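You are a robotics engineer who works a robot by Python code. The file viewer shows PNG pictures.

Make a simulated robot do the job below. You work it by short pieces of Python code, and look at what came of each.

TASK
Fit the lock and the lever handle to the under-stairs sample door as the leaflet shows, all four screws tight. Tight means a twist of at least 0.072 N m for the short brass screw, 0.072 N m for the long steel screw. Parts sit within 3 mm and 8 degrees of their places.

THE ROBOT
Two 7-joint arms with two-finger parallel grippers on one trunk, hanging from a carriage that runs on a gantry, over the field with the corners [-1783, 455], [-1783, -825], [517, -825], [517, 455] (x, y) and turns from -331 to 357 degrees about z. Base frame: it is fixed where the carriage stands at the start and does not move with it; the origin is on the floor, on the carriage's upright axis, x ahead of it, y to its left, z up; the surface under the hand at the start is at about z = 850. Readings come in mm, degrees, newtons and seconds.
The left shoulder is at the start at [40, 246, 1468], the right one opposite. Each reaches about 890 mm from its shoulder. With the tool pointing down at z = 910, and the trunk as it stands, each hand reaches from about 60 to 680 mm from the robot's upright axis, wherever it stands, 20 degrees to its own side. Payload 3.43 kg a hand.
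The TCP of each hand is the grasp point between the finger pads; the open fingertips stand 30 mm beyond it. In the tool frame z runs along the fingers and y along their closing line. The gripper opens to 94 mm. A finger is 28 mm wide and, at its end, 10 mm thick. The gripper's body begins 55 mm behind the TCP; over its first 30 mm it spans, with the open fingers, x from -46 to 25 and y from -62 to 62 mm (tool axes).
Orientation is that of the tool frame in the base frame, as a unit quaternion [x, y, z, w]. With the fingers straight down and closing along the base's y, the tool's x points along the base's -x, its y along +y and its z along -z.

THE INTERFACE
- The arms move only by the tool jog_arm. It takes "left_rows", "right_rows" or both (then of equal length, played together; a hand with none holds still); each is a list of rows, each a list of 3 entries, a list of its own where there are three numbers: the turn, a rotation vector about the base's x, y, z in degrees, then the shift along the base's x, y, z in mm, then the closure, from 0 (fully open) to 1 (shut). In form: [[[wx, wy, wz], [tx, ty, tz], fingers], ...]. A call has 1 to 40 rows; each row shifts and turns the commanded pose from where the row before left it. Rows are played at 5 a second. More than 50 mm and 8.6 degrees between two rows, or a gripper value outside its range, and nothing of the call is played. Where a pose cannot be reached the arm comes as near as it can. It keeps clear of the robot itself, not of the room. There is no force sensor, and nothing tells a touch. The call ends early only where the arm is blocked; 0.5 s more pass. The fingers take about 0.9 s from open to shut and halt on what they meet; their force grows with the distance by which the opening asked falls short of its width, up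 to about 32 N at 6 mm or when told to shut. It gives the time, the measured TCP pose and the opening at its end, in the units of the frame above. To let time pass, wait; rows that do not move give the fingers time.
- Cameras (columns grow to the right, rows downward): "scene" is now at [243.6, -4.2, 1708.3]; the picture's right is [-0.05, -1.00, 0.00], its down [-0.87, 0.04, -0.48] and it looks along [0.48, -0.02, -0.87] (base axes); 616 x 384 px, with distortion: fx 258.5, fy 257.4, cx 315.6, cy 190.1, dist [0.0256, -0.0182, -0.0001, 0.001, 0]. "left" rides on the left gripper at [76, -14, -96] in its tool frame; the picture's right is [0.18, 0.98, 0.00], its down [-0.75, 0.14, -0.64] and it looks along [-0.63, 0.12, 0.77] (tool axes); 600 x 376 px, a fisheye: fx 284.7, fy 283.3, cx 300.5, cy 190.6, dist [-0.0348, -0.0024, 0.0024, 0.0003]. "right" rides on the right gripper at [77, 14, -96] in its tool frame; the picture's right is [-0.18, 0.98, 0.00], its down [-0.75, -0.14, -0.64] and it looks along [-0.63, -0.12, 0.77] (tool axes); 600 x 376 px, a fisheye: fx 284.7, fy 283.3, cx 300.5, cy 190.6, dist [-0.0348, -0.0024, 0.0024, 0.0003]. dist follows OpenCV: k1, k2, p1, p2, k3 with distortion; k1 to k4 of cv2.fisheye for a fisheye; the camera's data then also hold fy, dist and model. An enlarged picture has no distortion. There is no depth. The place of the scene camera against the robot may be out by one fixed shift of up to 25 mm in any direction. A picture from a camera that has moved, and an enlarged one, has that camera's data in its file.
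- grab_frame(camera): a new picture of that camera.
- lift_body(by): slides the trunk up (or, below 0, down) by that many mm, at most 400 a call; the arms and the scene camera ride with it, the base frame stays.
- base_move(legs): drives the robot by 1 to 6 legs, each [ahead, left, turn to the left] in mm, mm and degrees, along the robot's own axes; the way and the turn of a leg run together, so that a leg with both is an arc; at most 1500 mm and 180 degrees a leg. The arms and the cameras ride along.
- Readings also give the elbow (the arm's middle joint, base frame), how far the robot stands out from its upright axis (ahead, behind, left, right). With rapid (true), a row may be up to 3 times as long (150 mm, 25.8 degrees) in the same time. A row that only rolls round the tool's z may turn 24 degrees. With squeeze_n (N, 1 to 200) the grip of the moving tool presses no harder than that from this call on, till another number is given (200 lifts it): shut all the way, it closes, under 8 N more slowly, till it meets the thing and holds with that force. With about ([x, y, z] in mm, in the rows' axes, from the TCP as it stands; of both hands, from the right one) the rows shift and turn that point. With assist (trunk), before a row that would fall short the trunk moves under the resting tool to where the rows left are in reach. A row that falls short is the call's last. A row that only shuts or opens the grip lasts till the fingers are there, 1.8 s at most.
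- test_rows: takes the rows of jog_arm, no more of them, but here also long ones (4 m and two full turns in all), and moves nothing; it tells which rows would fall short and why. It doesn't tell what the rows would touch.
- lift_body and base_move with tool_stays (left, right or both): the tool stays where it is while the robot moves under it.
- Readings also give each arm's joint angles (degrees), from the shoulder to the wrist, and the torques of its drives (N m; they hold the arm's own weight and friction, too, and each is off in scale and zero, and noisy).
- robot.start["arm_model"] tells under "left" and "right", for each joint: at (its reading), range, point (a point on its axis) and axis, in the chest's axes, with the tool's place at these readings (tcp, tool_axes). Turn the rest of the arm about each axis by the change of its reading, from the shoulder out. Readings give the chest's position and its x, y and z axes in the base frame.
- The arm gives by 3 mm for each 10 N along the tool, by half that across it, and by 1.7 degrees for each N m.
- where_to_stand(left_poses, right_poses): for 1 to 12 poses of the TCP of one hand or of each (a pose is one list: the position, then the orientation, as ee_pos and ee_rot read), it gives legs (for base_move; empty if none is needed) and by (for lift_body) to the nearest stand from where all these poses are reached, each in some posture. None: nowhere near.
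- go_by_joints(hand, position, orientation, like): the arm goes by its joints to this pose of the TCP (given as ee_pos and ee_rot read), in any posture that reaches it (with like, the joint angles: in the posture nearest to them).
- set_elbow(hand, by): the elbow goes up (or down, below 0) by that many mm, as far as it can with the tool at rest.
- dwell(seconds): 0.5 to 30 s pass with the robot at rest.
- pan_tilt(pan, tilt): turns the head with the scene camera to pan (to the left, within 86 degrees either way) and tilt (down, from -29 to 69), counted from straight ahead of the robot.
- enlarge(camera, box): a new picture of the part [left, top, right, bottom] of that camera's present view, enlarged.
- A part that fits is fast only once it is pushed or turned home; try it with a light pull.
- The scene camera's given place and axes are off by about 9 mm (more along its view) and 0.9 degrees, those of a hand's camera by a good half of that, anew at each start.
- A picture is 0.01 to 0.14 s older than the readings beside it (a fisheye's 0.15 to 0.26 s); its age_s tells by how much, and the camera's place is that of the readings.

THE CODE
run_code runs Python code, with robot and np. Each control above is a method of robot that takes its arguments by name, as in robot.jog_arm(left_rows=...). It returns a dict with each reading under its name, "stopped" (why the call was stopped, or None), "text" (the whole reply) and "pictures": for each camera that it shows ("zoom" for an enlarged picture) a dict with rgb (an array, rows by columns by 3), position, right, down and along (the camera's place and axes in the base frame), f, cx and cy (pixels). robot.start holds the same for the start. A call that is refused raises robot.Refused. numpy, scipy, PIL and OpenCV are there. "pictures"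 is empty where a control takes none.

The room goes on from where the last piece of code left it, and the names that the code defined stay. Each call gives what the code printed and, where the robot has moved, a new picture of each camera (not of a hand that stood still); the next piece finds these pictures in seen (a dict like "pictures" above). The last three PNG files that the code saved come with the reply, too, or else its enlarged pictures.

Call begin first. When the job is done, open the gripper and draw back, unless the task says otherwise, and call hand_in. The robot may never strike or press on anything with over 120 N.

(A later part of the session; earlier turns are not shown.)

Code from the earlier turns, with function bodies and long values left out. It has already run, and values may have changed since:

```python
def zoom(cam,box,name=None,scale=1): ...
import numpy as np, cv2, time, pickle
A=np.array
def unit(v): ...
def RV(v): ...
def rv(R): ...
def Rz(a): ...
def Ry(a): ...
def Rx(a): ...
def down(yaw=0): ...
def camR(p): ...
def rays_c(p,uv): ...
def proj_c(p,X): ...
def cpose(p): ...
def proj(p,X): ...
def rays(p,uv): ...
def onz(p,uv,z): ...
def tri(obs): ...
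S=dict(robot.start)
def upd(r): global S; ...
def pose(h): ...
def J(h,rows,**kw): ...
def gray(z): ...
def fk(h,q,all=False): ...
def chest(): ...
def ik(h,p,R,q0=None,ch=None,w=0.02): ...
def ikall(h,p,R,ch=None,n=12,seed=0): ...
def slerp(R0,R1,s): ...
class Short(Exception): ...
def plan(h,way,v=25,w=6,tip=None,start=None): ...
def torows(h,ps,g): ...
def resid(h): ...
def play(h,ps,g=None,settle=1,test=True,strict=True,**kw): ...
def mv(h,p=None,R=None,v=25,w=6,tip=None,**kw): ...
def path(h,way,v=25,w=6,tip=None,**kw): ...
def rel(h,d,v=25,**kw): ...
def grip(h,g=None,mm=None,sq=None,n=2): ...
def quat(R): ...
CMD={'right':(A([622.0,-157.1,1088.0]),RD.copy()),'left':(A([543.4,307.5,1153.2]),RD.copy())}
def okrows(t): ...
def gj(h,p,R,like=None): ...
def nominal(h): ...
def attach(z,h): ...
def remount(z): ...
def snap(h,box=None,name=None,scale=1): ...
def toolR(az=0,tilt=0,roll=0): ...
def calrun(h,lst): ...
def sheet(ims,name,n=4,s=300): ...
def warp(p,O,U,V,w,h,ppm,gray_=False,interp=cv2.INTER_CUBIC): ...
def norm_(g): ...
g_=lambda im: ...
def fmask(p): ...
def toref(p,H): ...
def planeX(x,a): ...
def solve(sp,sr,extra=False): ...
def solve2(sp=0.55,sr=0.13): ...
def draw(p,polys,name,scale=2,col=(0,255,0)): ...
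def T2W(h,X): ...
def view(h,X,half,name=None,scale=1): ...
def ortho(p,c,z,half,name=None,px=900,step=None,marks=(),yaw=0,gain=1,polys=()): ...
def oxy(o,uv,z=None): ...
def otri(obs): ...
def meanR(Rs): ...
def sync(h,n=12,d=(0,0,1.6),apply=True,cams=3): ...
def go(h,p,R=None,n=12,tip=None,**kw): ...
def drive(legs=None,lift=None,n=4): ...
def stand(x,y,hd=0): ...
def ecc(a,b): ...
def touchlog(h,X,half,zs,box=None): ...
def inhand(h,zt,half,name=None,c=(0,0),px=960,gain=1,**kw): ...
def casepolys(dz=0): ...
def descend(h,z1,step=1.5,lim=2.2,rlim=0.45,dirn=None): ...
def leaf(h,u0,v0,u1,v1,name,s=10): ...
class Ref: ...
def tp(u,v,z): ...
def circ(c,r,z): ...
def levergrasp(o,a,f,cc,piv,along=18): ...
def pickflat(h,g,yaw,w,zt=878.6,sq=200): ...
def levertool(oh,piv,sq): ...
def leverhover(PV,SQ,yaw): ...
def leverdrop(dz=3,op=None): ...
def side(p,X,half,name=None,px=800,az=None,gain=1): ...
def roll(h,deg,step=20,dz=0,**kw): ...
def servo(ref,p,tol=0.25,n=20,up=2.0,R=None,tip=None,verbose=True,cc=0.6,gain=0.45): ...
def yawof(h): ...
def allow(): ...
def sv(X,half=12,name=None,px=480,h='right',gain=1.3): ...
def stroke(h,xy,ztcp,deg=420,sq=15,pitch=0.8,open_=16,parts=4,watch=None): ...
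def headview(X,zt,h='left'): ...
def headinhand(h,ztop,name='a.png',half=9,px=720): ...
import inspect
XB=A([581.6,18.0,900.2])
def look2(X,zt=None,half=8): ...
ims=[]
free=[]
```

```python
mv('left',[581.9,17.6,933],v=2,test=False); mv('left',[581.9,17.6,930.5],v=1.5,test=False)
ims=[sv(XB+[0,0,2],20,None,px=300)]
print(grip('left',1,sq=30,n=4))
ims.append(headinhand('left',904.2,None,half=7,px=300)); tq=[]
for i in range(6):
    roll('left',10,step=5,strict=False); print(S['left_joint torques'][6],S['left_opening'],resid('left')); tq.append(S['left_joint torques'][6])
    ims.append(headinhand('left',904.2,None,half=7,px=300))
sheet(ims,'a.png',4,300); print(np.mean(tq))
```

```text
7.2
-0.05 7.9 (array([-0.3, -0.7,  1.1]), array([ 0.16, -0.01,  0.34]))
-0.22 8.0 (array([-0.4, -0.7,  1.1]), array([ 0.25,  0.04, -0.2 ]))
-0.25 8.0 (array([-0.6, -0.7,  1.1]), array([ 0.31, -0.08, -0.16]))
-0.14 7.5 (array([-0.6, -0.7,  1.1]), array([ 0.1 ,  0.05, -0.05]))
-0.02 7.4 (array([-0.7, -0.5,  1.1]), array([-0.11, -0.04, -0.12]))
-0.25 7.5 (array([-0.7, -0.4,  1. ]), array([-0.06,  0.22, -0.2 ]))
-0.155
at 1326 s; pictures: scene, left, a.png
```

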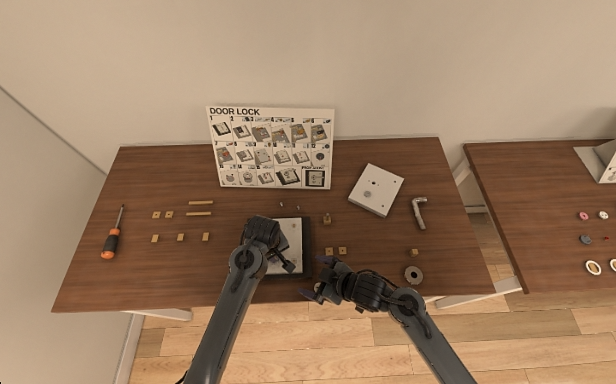

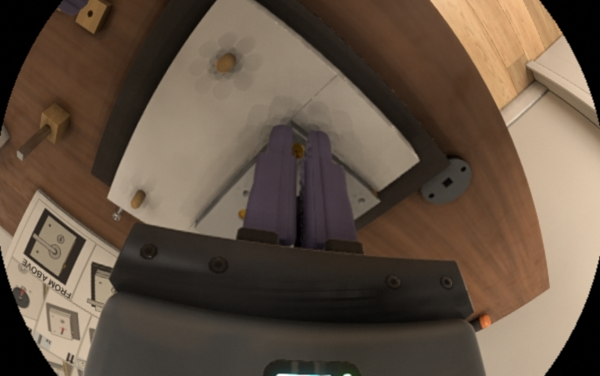

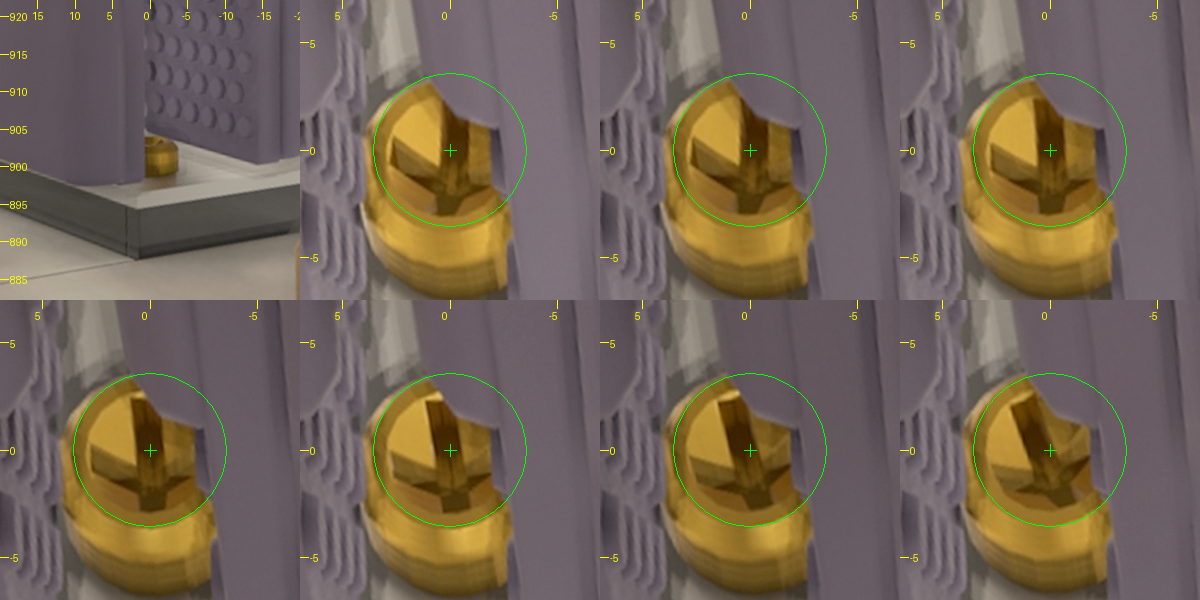

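```python
ims=[];tq=[]
for i in range(21):
    roll('left',5,step=5,strict=False); tq.append(S['left_joint torques'][6])
    if i%3==2: ims.append(headinhand('left',904.2,None,half=7,px=300))
print(tq,np.mean(tq),np.std(tq),S['left_opening'],resid('left'))
y1=yawof('left')
grip('left',mm=16,n=3); 
ims.append(headinhand('left',904.2,None,half=7,px=300))
rel('left',[0,0,9],v=4,test=False); roll('left',-115,step=22,settle=2); roll('left',10,step=5)
fr=[]
for i in range(21):
    roll('left',5,step=5,strict=False); fr.append(S['left_joint torques'][6])
print(fr,np.mean(fr),np.std(fr))
sheet(ims,'a.png',4,300)
```

```text
[-0.29, -0.2, -0.09, -0.27, -0.25, -0.11, -0.36, -0.12, -0.06, -0.11, -0.16, -0.22, -0.14, -0.12, -0.16, -0.23, -0.06, -0.16, -0.29, -0.21, -0.1] -0.17666666666666667 0.08102517735296459 7.2 (array([ 0.2, -1.4,  0. ]), array([0.07, 0.09, 0.11]))
[-0.1, -0.05, -0.1, -0.1, -0.12, -0.15, -0.02, -0.07, -0.14, 0.03, -0.15, -0.1, -0.1, -0.03, -0.11, -0.08, -0.14, 0.01, -0.1, -0.01, -0.04] -0.07952380952380954 0.051499069846079146
at 1355 s; pictures: scene, left, a.png
```

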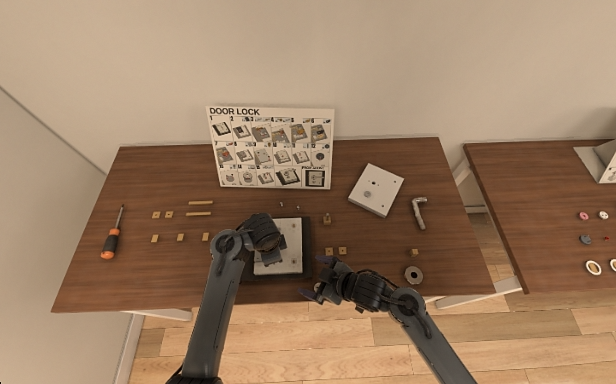

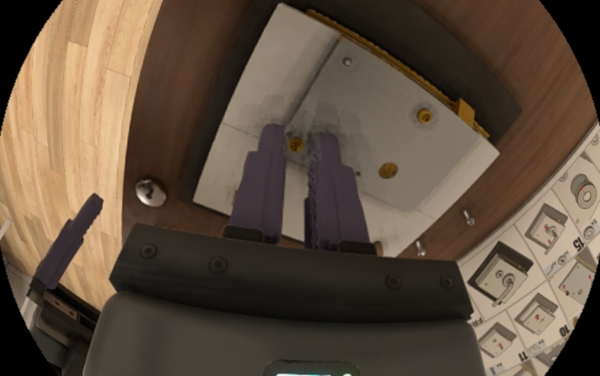

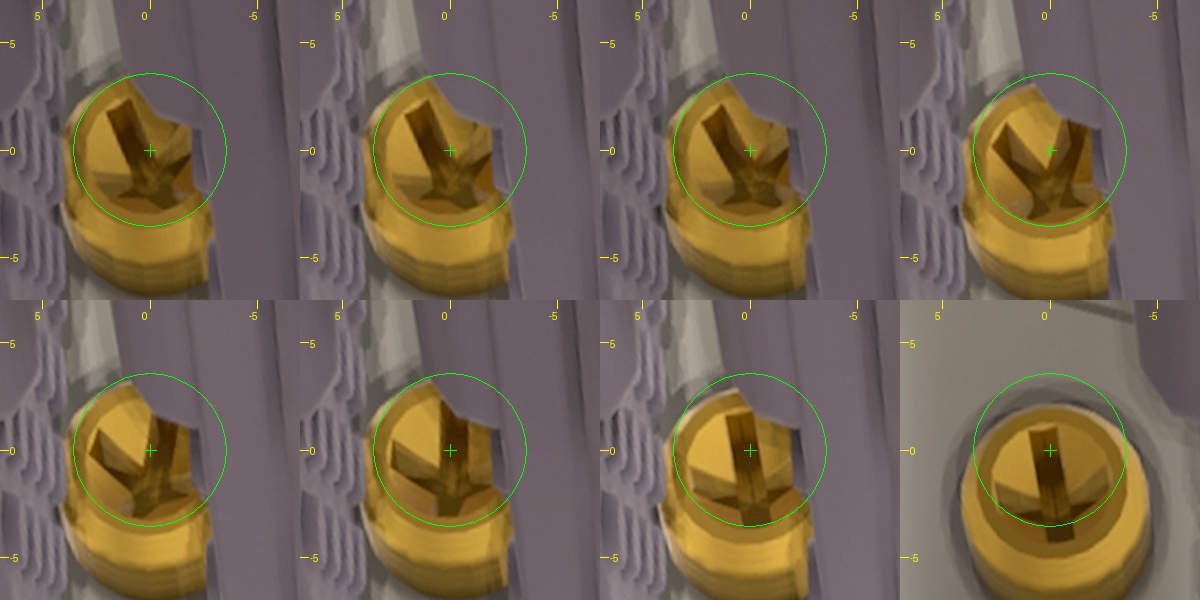

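```python
rel('left',[0,0,12],v=6,test=False)
roll('left',-(90-yawof('left')),step=22,settle=2); print(yawof('left'))
mv('left',[635,70,952],down(90),v=15)
print(go('left',[635,70,940],down(90),v=5))
mv('left',[635,70,934],v=3,test=False); mv('left',[635,70,930.8],v=1.5,test=False)
a=headinhand('left',904.2,None,px=560); b=sv(A([635,70,903]),20,None,px=560); sheet([a,b],'a.png',2,560); print(resid('left'))
```

```text
90.0
(array([ 0.07, -0.14,  0.74]), array([-0.16,  0.16, -0.25]))
(array([-0.4,  1.2, -0.2]), array([ 0.32, -0.32,  0.16]))
at 1370 s; pictures: scene, left, a.png
```

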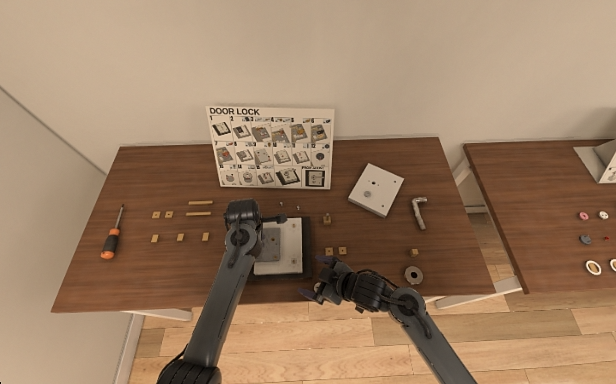

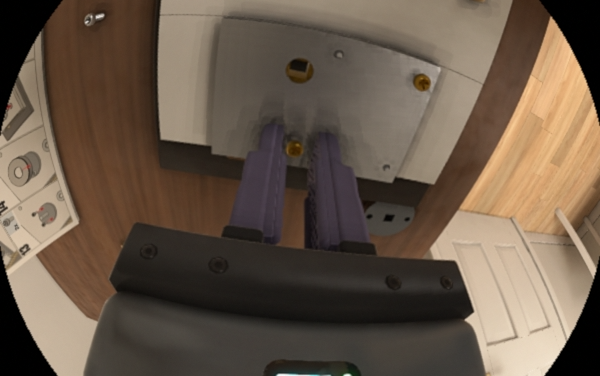

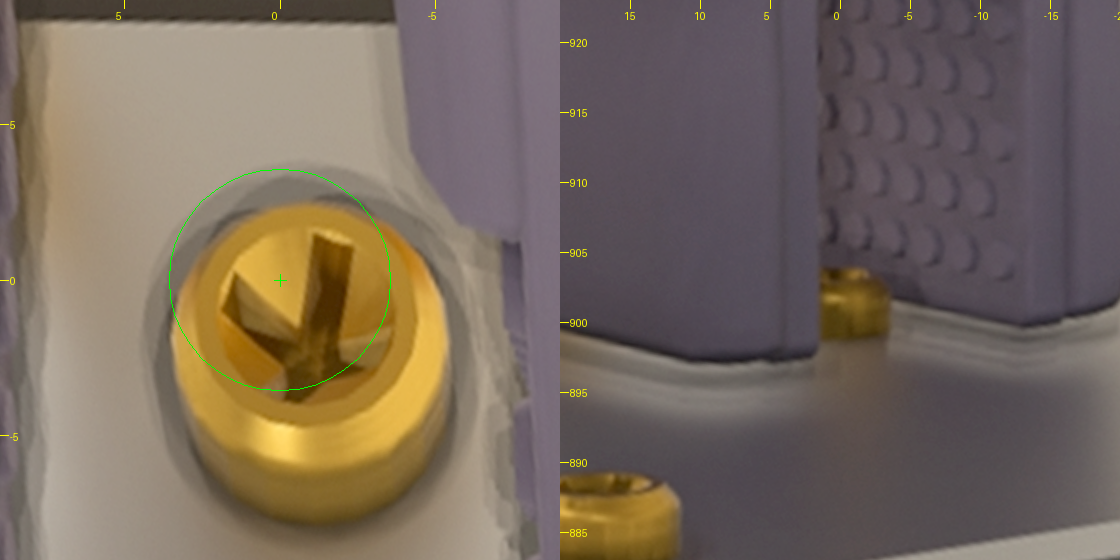

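```python
mv('left',[635.7,69.2,933],v=2,test=False); mv('left',[635.7,69.2,930.6],v=1.5,test=False)
ims=[headinhand('left',904.2,None,half=7,px=300)]
print(grip('left',1,sq=30,n=4)); tq=[]
for i in range(33):
    roll('left',5,step=5,strict=False); tq.append(S['left_joint torques'][6])
    if i%3==2: ims.append(headinhand('left',904.2,None,half=7,px=300))
print(tq,np.mean(tq[12:]),np.std(tq[12:]),S['left_opening'],resid('left'))
sheet(ims,'a.png',4,300)
```

```text
7.9
[-0.08, -0.16, -0.22, -0.15, -0.24, -0.22, -0.16, -0.32, -0.02, -0.07, -0.19, -0.16, -0.2, -0.18, -0.11, -0.17, -0.1, -0.16, -0.12, -0.17, -0.18, -0.09, -0.22, -0.1, -0.12, -0.21, -0.24, 0.03, -0.19, -0.11, -0.05, -0.13, -0.21] -0.14428571428571427 0.06275966467568228 7.9 (array([-0.8,  0.1, -0.7]), array([0.05, 0.25, 0.53]))
at 1391 s; pictures: scene, left, a.png
```

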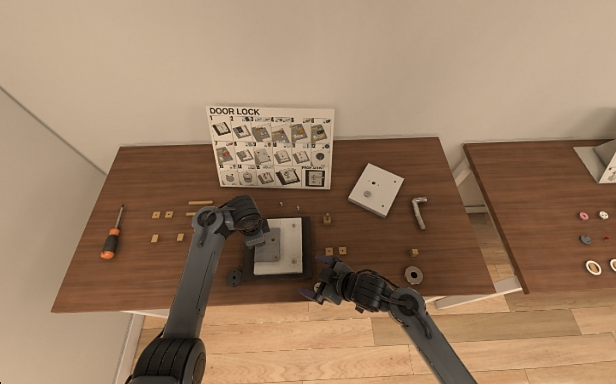

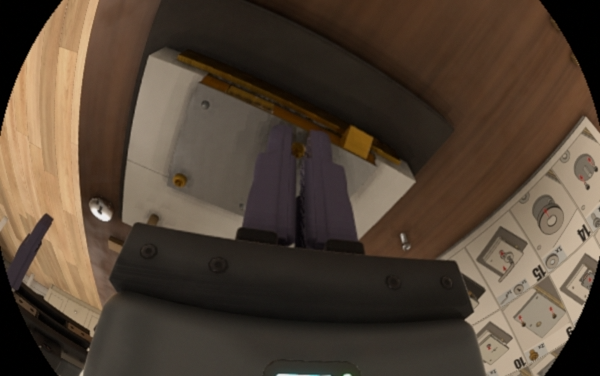

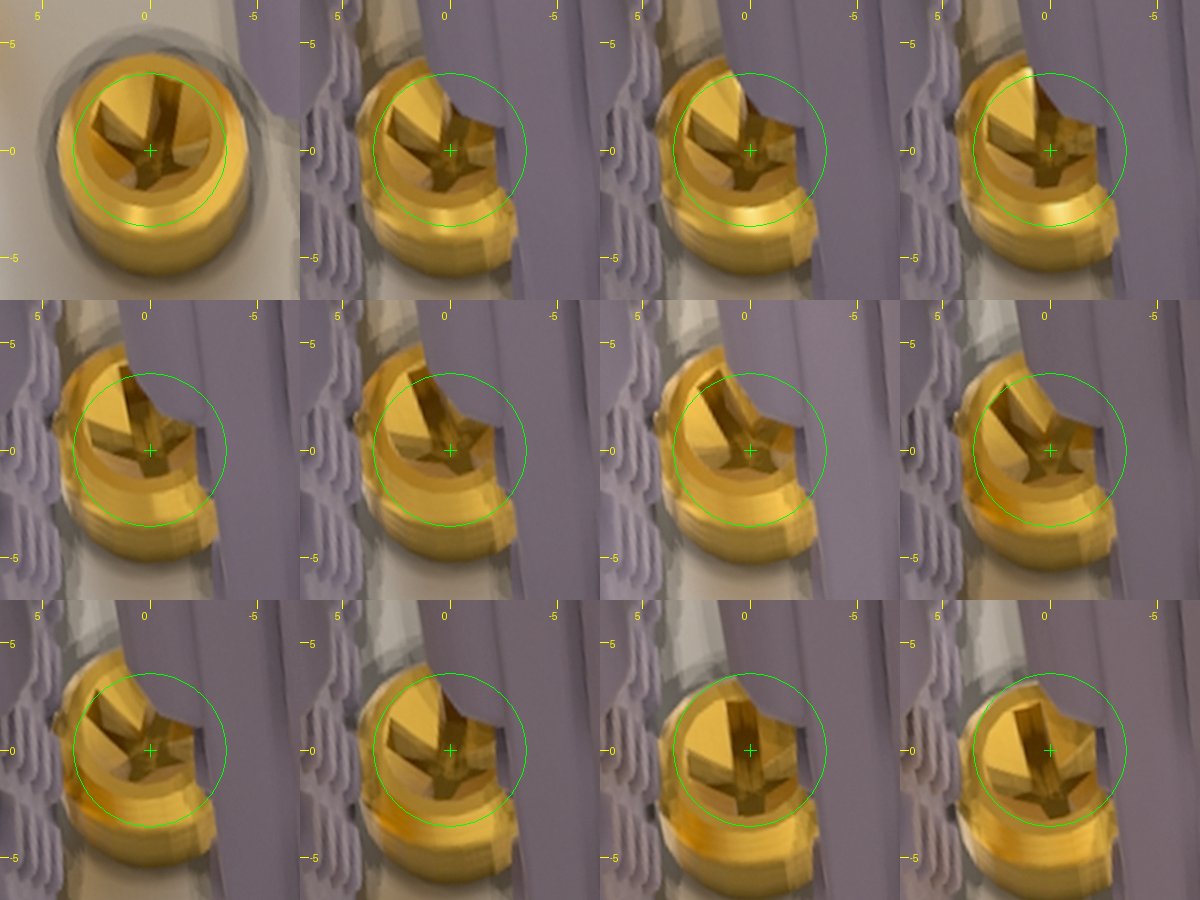

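```python
grip('left',mm=16,n=3); rel('left',[0,0,10],v=4,test=False); rel('left',[0,0,20],v=10,test=False)
roll('left',-(0-yawof('left')),step=22,settle=2); print(yawof('left'))
for h in ['left','right']:
    m=robot.start['arm_model'][h]; print(h,{k:(v if k!='joints' else [j['range'] for j in v]) for k,v in m.items()} if isinstance(m,dict) else m)
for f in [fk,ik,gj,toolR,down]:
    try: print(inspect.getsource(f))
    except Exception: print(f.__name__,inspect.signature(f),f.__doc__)
```

```text
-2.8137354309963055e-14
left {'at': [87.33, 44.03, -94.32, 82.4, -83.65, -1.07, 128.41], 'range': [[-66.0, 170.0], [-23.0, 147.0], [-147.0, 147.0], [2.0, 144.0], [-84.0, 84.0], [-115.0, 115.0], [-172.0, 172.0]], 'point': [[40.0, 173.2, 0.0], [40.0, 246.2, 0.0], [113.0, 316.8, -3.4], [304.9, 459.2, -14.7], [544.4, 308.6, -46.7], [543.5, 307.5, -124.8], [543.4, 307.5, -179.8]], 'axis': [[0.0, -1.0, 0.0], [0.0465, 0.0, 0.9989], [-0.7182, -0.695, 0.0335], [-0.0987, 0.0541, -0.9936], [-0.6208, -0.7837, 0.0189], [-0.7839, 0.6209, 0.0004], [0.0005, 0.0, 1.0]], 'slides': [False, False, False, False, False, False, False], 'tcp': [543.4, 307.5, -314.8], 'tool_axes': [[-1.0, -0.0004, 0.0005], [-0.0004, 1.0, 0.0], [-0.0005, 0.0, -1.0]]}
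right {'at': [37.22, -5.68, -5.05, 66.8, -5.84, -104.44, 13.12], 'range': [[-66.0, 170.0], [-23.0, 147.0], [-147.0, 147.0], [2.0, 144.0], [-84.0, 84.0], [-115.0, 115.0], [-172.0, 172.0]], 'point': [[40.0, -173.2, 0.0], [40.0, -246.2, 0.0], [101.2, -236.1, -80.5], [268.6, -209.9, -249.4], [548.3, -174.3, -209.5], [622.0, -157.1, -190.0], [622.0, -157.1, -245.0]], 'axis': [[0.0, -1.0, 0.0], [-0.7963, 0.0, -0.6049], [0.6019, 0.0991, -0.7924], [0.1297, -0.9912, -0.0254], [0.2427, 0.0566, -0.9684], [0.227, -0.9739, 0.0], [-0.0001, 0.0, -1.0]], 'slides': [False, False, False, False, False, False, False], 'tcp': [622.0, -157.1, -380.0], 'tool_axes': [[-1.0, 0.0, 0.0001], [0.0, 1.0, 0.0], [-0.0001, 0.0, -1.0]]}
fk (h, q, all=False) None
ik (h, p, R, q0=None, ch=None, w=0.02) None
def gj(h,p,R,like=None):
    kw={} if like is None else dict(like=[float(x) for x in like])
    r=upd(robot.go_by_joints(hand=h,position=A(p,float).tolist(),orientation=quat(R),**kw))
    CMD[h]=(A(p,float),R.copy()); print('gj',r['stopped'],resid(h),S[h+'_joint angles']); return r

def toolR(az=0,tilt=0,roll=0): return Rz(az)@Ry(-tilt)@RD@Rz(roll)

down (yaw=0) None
at 1396 s; pictures: scene, left
```

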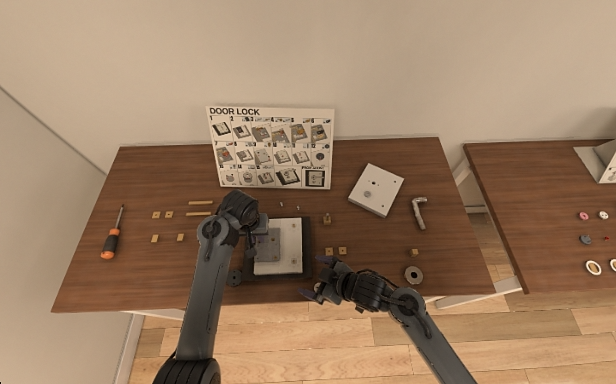

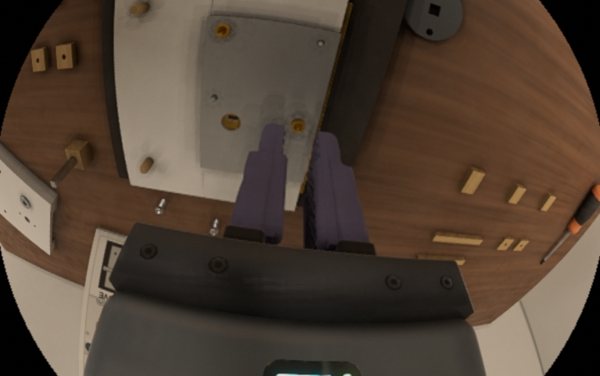

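```python
mv('left',[560,150,965],down(0),v=20)
mv('left',[500,150,945],down(0),v=15); print(sync('left',8))
c1=view('left',[538,149,855],45); o1=ortho(c1,(538,149),856,35,'a.png',px=840,gain=1.6)
mv('left',[525,215,945],down(0),v=15); print(sync('left',8))
c2=view('left',[538,149,855],45,'b.png',1.5); o2=ortho(c2,(538,149),856,35,'c.png',px=840,gain=1.6)
```

```text
(array([-0.31, -0.45, -0.5 ]), array([-0.22,  0.03,  0.12]))
(array([-0.29,  0.69,  0.25]), array([-0.21,  0.03,  0.16]))
at 1409 s; pictures: scene, left, a.png, b.png, c.png
```

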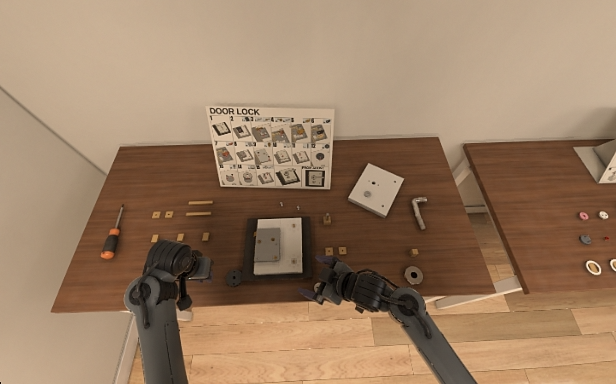

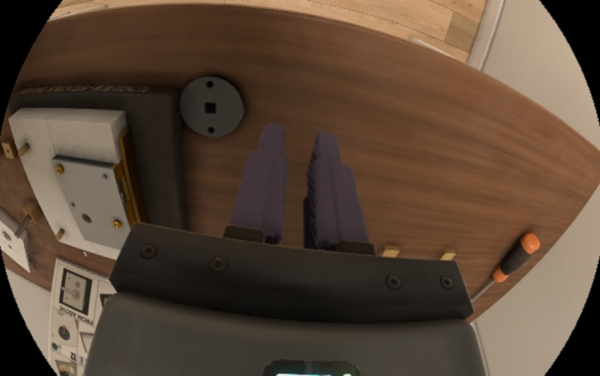

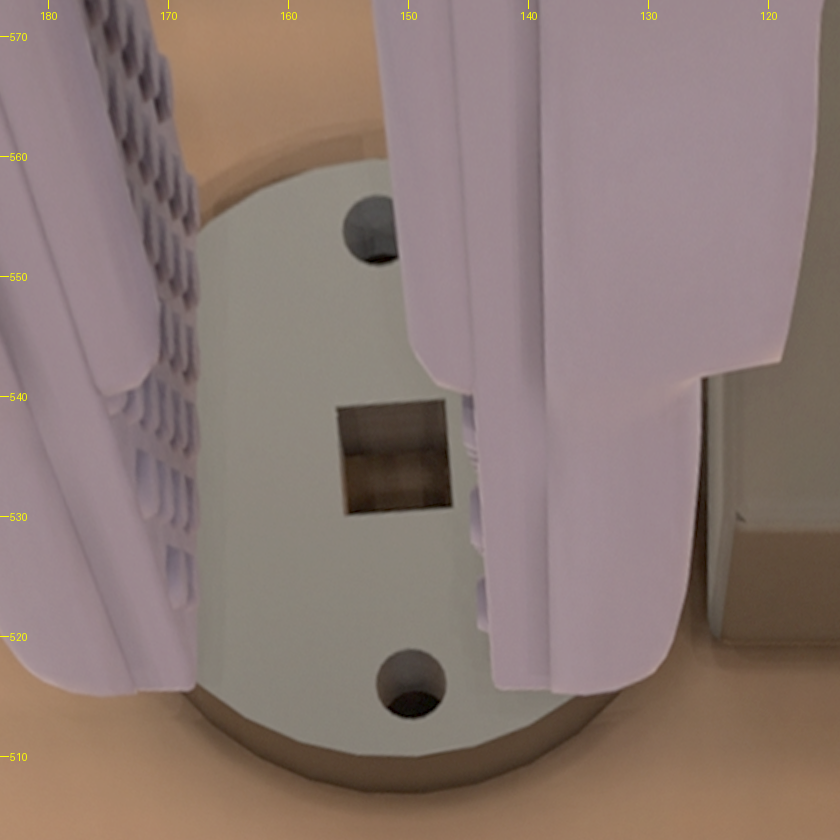

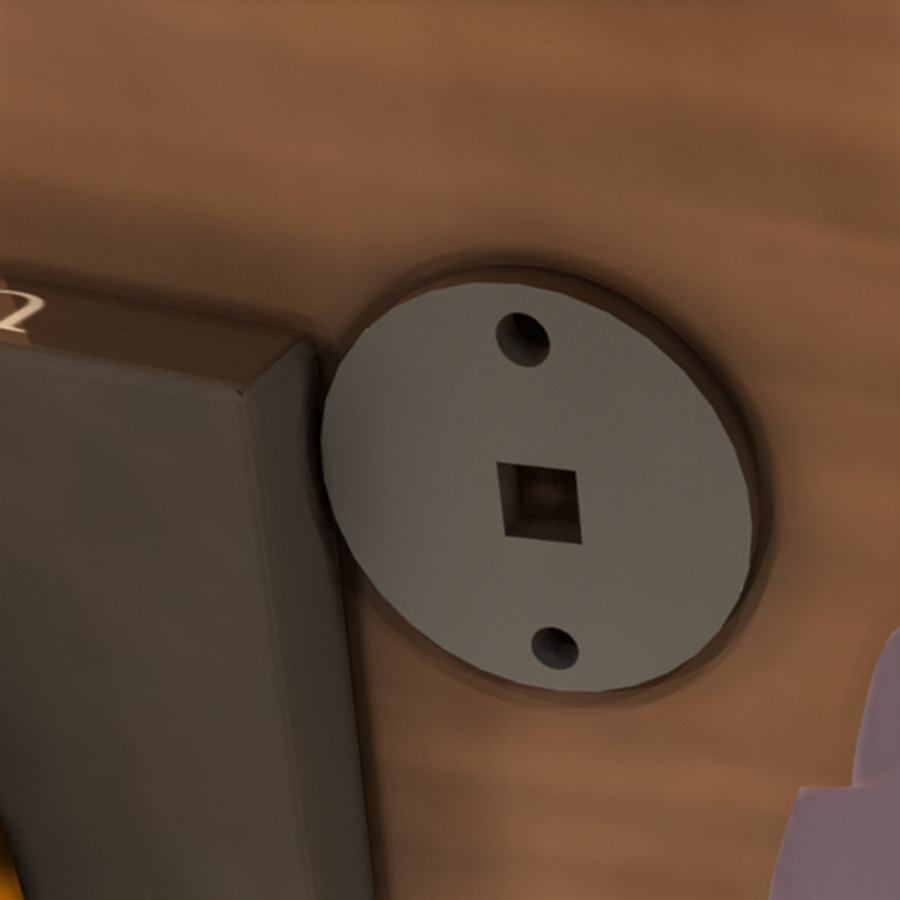

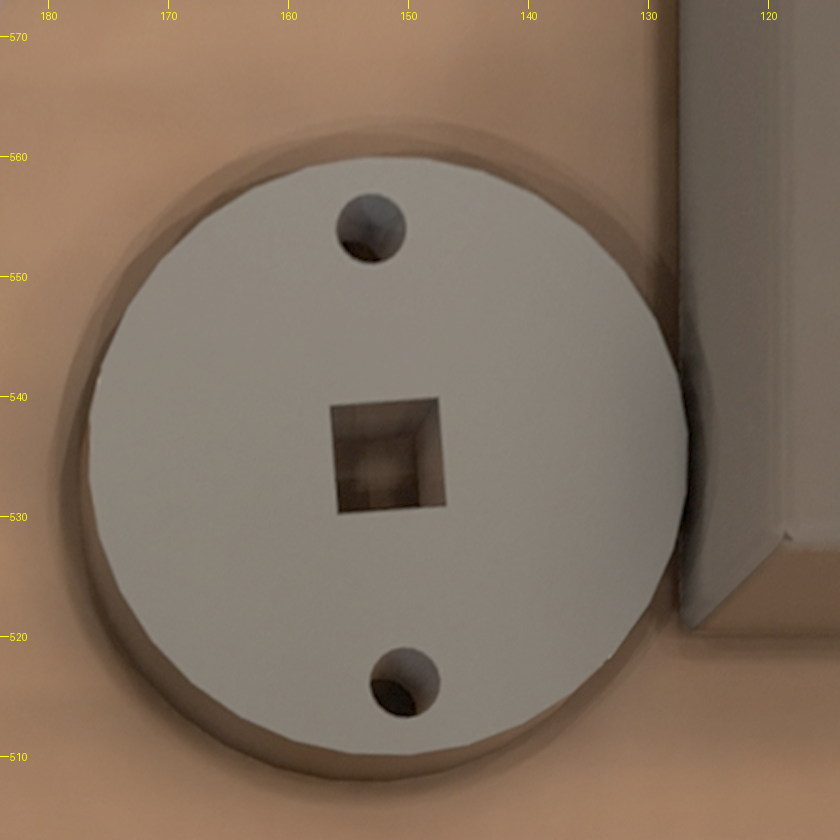

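```python
mv('right',[540,-250,1020],toolR(20,45,0),v=25)
mv('left',[580,160,980],down(0),v=25)
stand(190,320)
print(CMD['left'][0],CMD['right'][0])
grip('left',0,sq=200,n=3)
print(go('left',[690,575,975],down(0)))
c1=snap('left'); o1=ortho(view('left',[690,575,868],120),(700,575),868,130,'a.png',px=1040,gain=1.4)
```

```text
drive None [192.6, 308.4, 0.2] [192.6, 311.6, 1468.1] []
[642.77 568.05 979.65] [ 603.02  161.45 1020.17]
(array([-0.17, -0.01,  0.03]), array([-0.19, -0.03,  0.01]))
at 1432 s; pictures: scene, right, left, a.png
```

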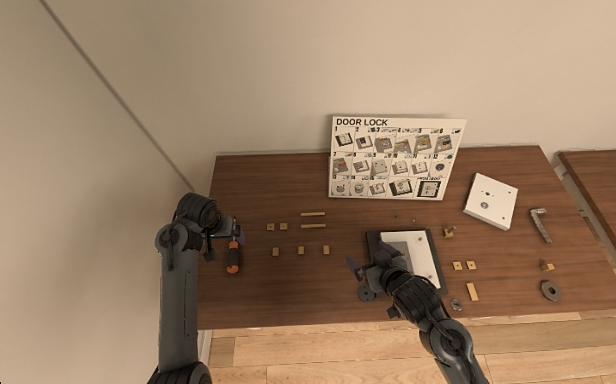

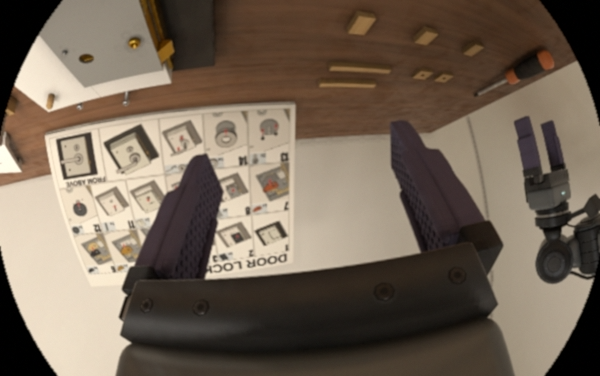

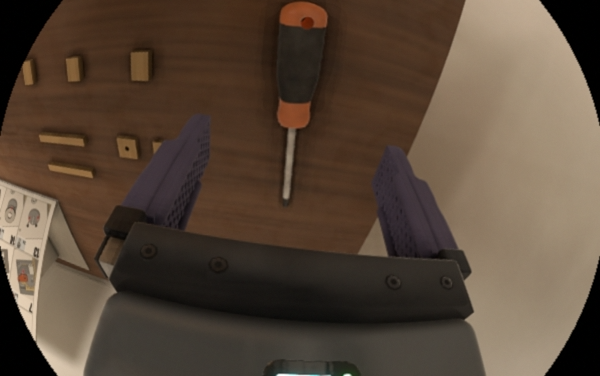

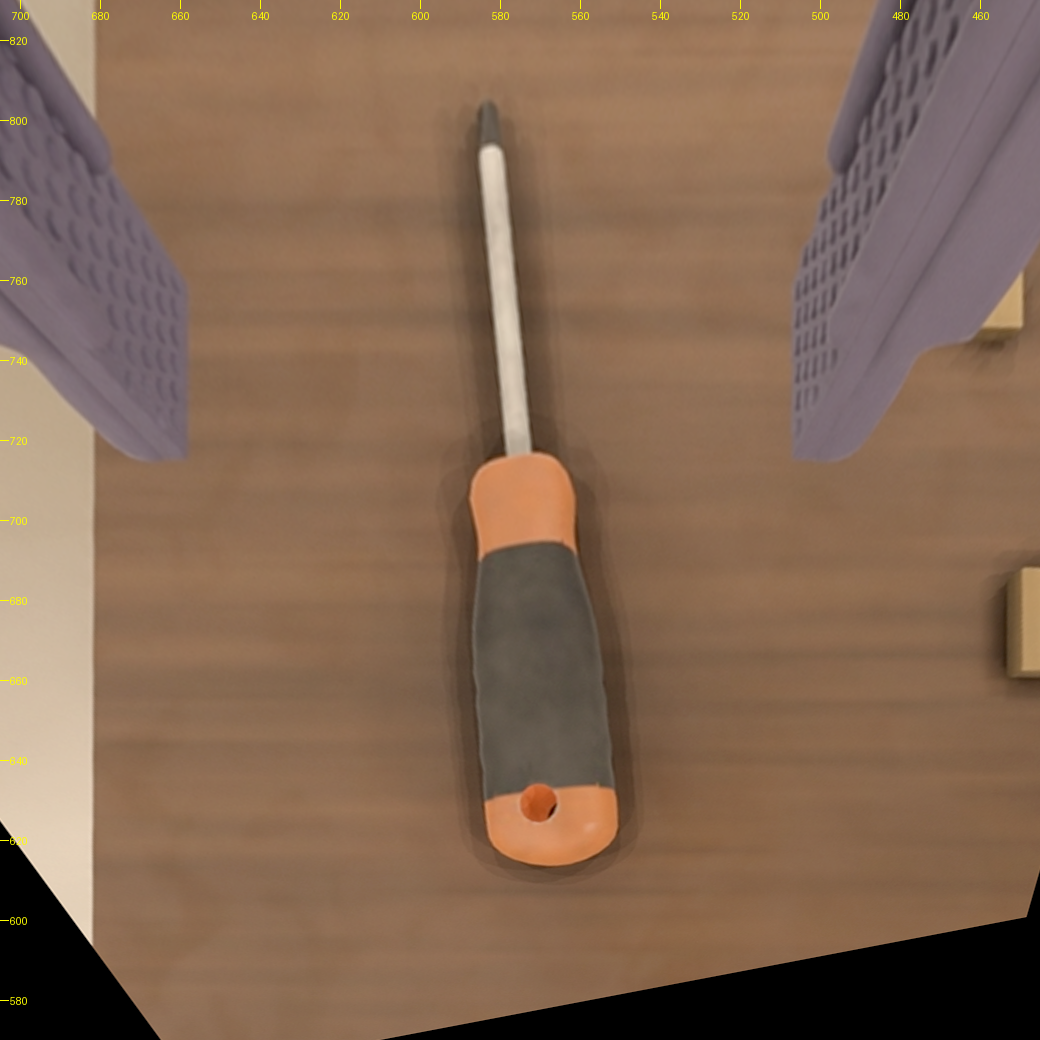

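```python
mv('right',[660,400,1000],toolR(60,45,0),v=25)
print(go('right',[690,480,935],toolR(75,45,0),v=15))
cR=view('right',[705,575,866],125,'b.png',1.6)
s=side(cR,A([705,575,866]),115,'a.png',1150,gain=1.4)
print(cR['C'],S['right_joint angles'])
```

```text
(array([-0.16, -0.2 ,  0.57]), array([ 0.  , -0.23,  0.01]))
[645.57 365.04 944.31] [25.8, -9.9, -31.6, 50.1, -39.6, -31.7, -5.2]
at 1444 s; pictures: scene, right, b.png, a.png
```

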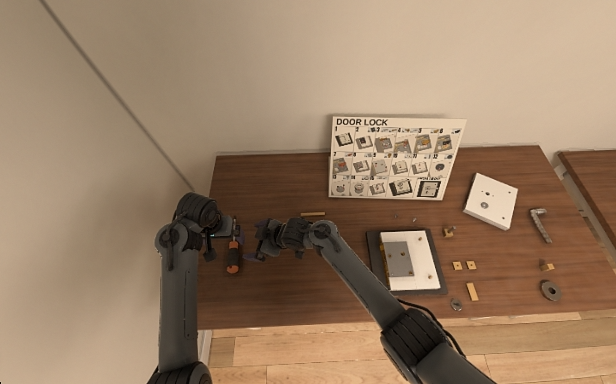

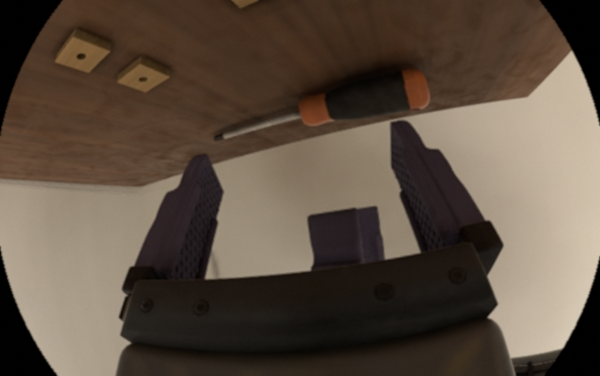

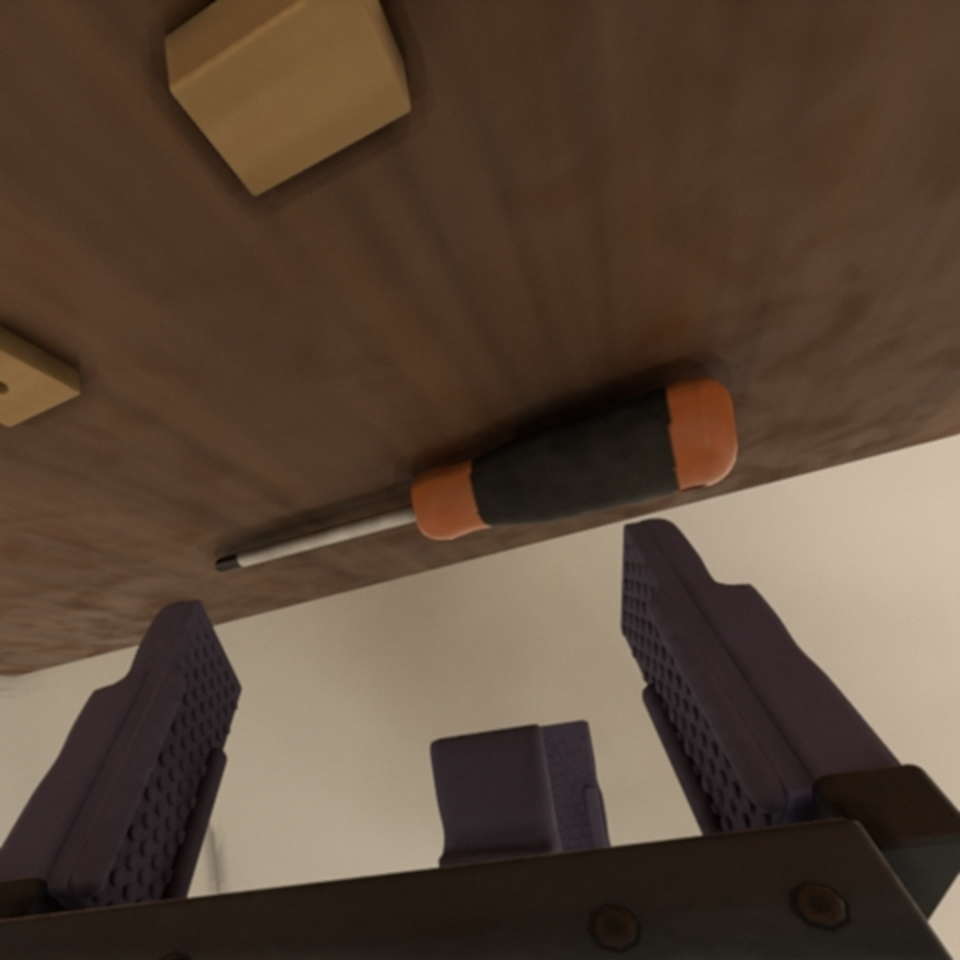

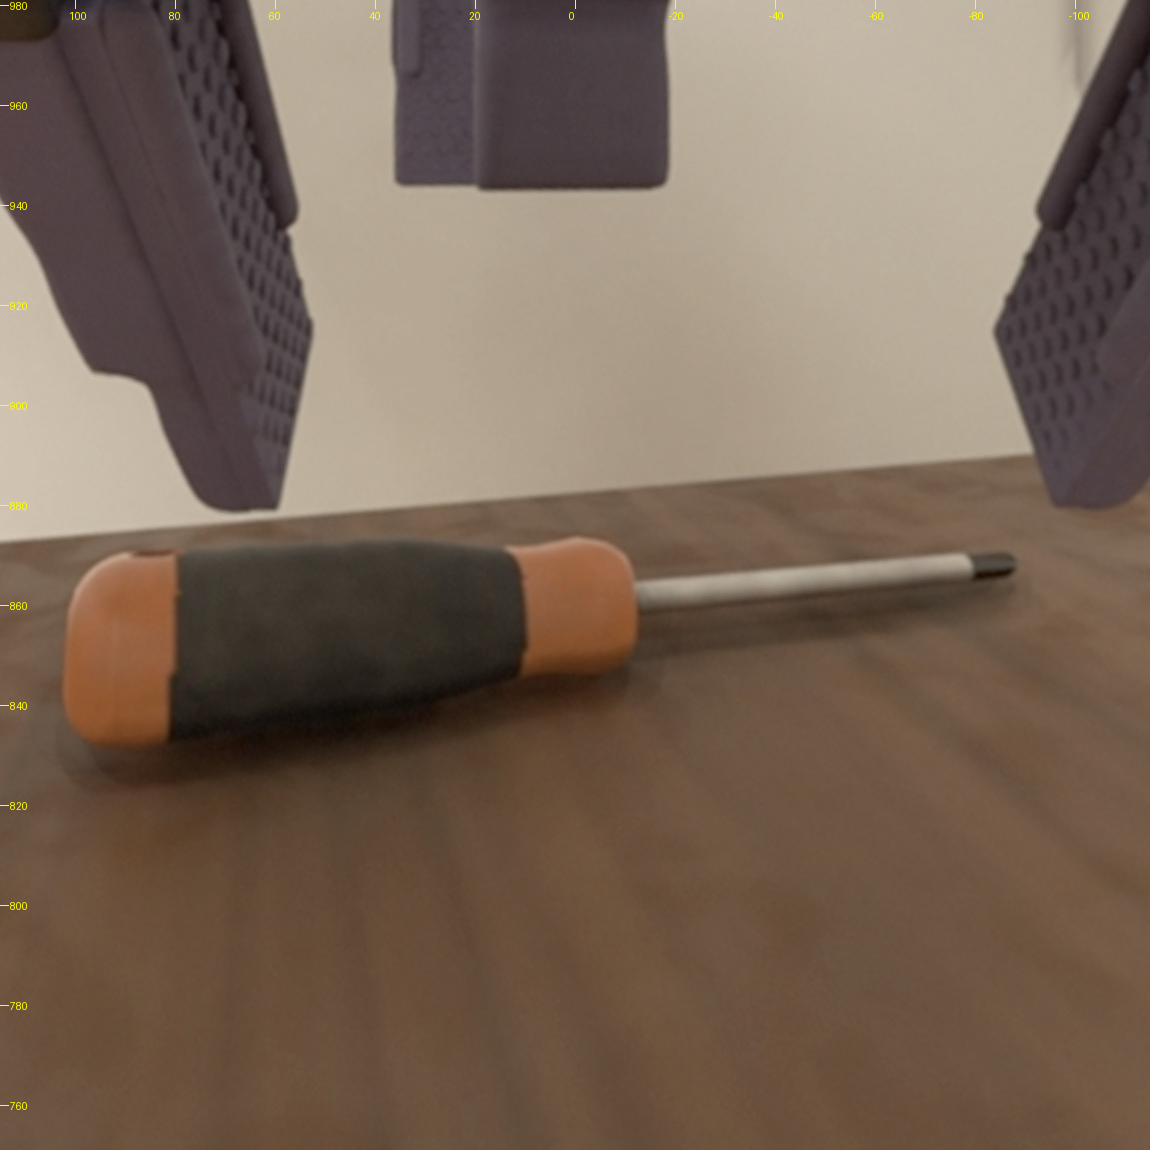

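```python
def otri2(oa,ua,ob,ub):
    Xa=oxy(oa,ua); Xb=oxy(ob,ub); Ca=cpose(oa['p'])[0]; Cb=cpose(ob['p'])[0]
    da=unit(Xa-Ca); db=unit(Xb-Cb); M=np.c_[da,-db]; t=np.linalg.lstsq(M,Cb-Ca,rcond=None)[0]
    Pa=Ca+t[0]*da; Pb=Cb+t[1]*db; return (Pa+Pb)/2, np.linalg.norm(Pa-Pb)
def axisline(oa,ua1,ua2,ob,ub1,ub2):
    """3D line from its picture in two views: point, direction"""
    N=[];D=[]
    for o,u1,u2 in [(oa,ua1,ua2),(ob,ub1,ub2)]:
        C=cpose(o['p'])[0]; n=unit(np.cross(oxy(o,u1)-C,oxy(o,u2)-C)); N.append(n); D.append(n@C)
    d=unit(np.cross(*N)); X1=oxy(oa,ua1)
    P=np.linalg.solve(A(N+[d]),A(D+[d@X1])); 
    if d@(oxy(oa,ua2)-X1)<0: d=-d
    return P,d
print(otri2(o1,(487,101),s,(1017,563)))
print(otri2(o1,(491,148),s,(972,566)))
P,d=axisline(o1,(518,452),(491,148),s,(640,596),(972,566)); print(P,d)
P,d=axisline(o1,(551,815),(491,148),s,(130,647),(972,566)); print(P,d)
o1=ortho(view('left',[690,575,868],120),(700,575),865,130,None,px=1040,gain=1.4)
```

```text
(array([816.62, 584.66, 854.81]), np.float64(0.7314292795780254))
(array([803.41, 583.49, 855.72]), np.float64(0.619407101951777))
[716.58 575.6  860.19] [ 0.99  0.09 -0.05]
[626.06 567.3  864.21] [ 0.99  0.09 -0.05]
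at 1444 s; pictures: 2748_zoom.png
```

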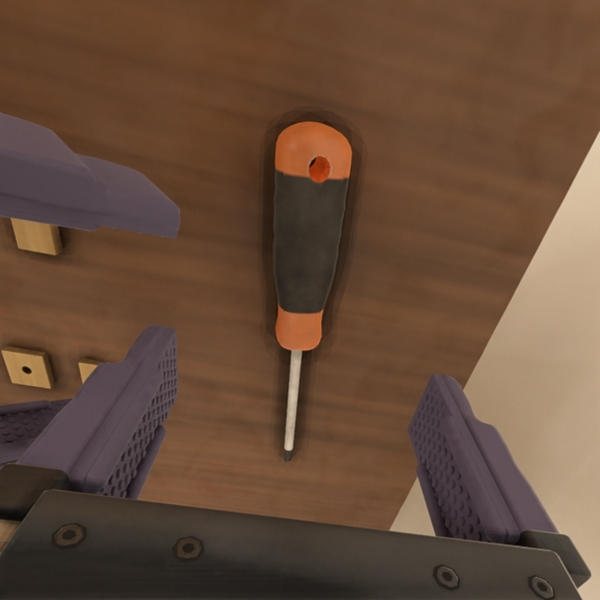

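```python
SD_TIP0=A([816.6,584.7,854.8]); SD_D0=unit(A([0.9946,0.0908,-0.05]))
mv('right',[640,250,1040],toolR(75,45,0),v=25)
for az,tl in [(90,45),(80,45),(70,45),(90,55)]:
    Rr=toolR(az,tl,0); d=Rr[:,2]; pr=A([640,290,1040.]); Rl=toolR(az,tl-90,0); pl=pr+d*51-Rl[:,2]*20
    print(az,tl,ik('right',pr,Rr),ik('left',pl,Rl))
g=SD_TIP0+SD_D0*(700-816.6)/SD_D0[0]; print(g)
grip('left',mm=50,n=3)
go('left',[g[0],g[1],925],down(5.2),v=15)
o=ortho(view('left',[700,575,862],60),g[:2],861,50,'a.png',px=800,gain=1.4,marks=[g[:2]])
```

```text
90 45 (array([ 22.35,  15.81, -23.75,  86.86, -81.99, -25.56,  20.61]), np.float64(0.003080337675853394)) (array([  14.1 ,  -22.  ,   -0.86,   82.55,   82.81, -113.88,   14.29]), np.float64(0.03945971582523352))
80 45 (array([ 16.69,  16.02, -21.81,  93.55, -75.64, -30.52,  25.57]), np.float64(0.0009969332196629543)) (array([  17.07,  -22.  ,    0.67,   78.05,   69.76, -114.  ,   18.02]), np.float64(7.783071890820713))
70 45 (array([ 11.2 ,  15.5 , -20.51,  99.28, -68.32, -36.34,  28.74]), np.float64(0.0014655999407845325)) (array([  21.5 ,  -22.  ,    2.83,   70.84,   59.45, -114.  ,   18.65]), np.float64(14.502766892344104))
90 55 (array([ 19.38,  15.79, -20.02,  83.94, -79.5 , -16.38,  13.36]), np.float64(0.004462960672127313)) (array([   9.  ,  -22.  ,   -6.25,   91.69,   61.19, -106.02,   39.44]), np.float64(0.03403989416322556))
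[700.   574.06 860.66]
at 1457 s; pictures: scene, right, left, a.png
```

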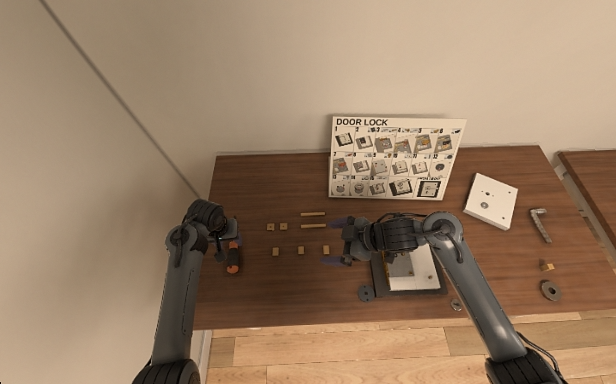

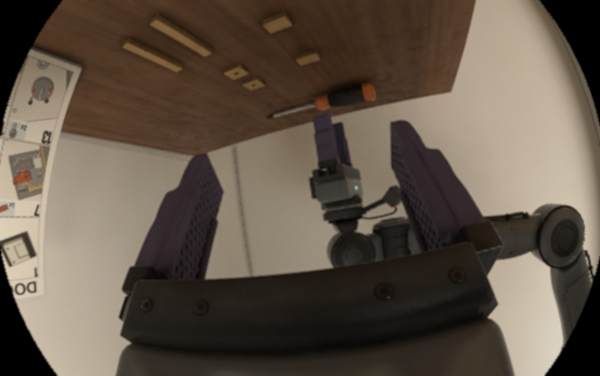

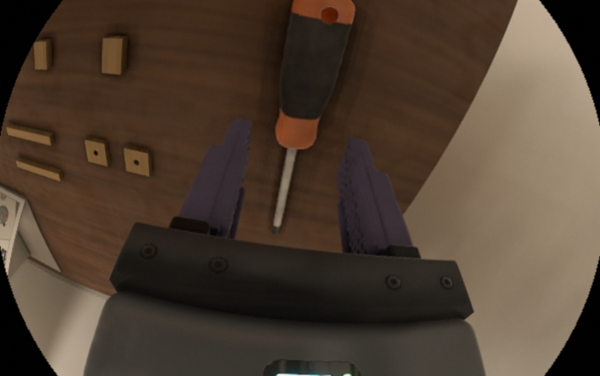

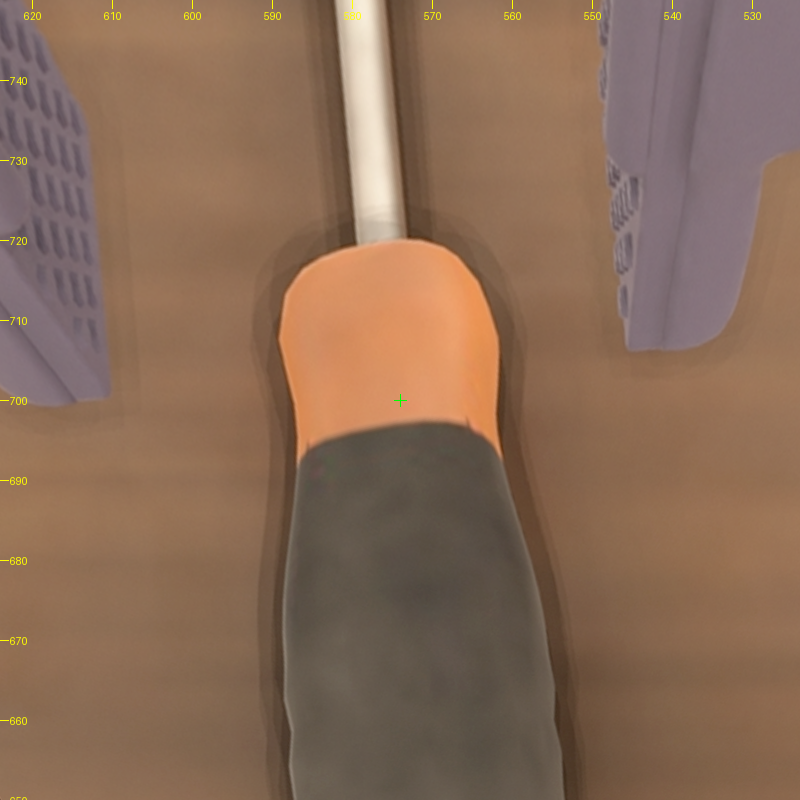

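```python
PICK=(A([700.,574.4,881]),down(5.2))
grip('left',mm=42,n=2)
mv('left',[700,574.4,890],v=8); mv('left',PICK[0],v=3); print(resid('left'))
print(grip('left',1,sq=12,n=4)); print(grip('left',1,sq=200,n=3),resid('left'))
rel('left',[0,0,8],v=2); rel('left',[0,0,12],v=4,settle=2)
print(S['left_opening'])
cR=view('right',[705,575,886],125); s=side(cR,A([705,575,886]),115,'a.png',1000,gain=1.4,az=95)
```

```text
(array([ 0.2, -0.1,  0.8]), array([-0.11, -0.12,  0.07]))
27.4
26.5 (array([ 0.2, -0.1,  0.9]), array([-0.11, -0.12,  0.07]))
26.5
at 1466 s; pictures: scene, left, a.png
```

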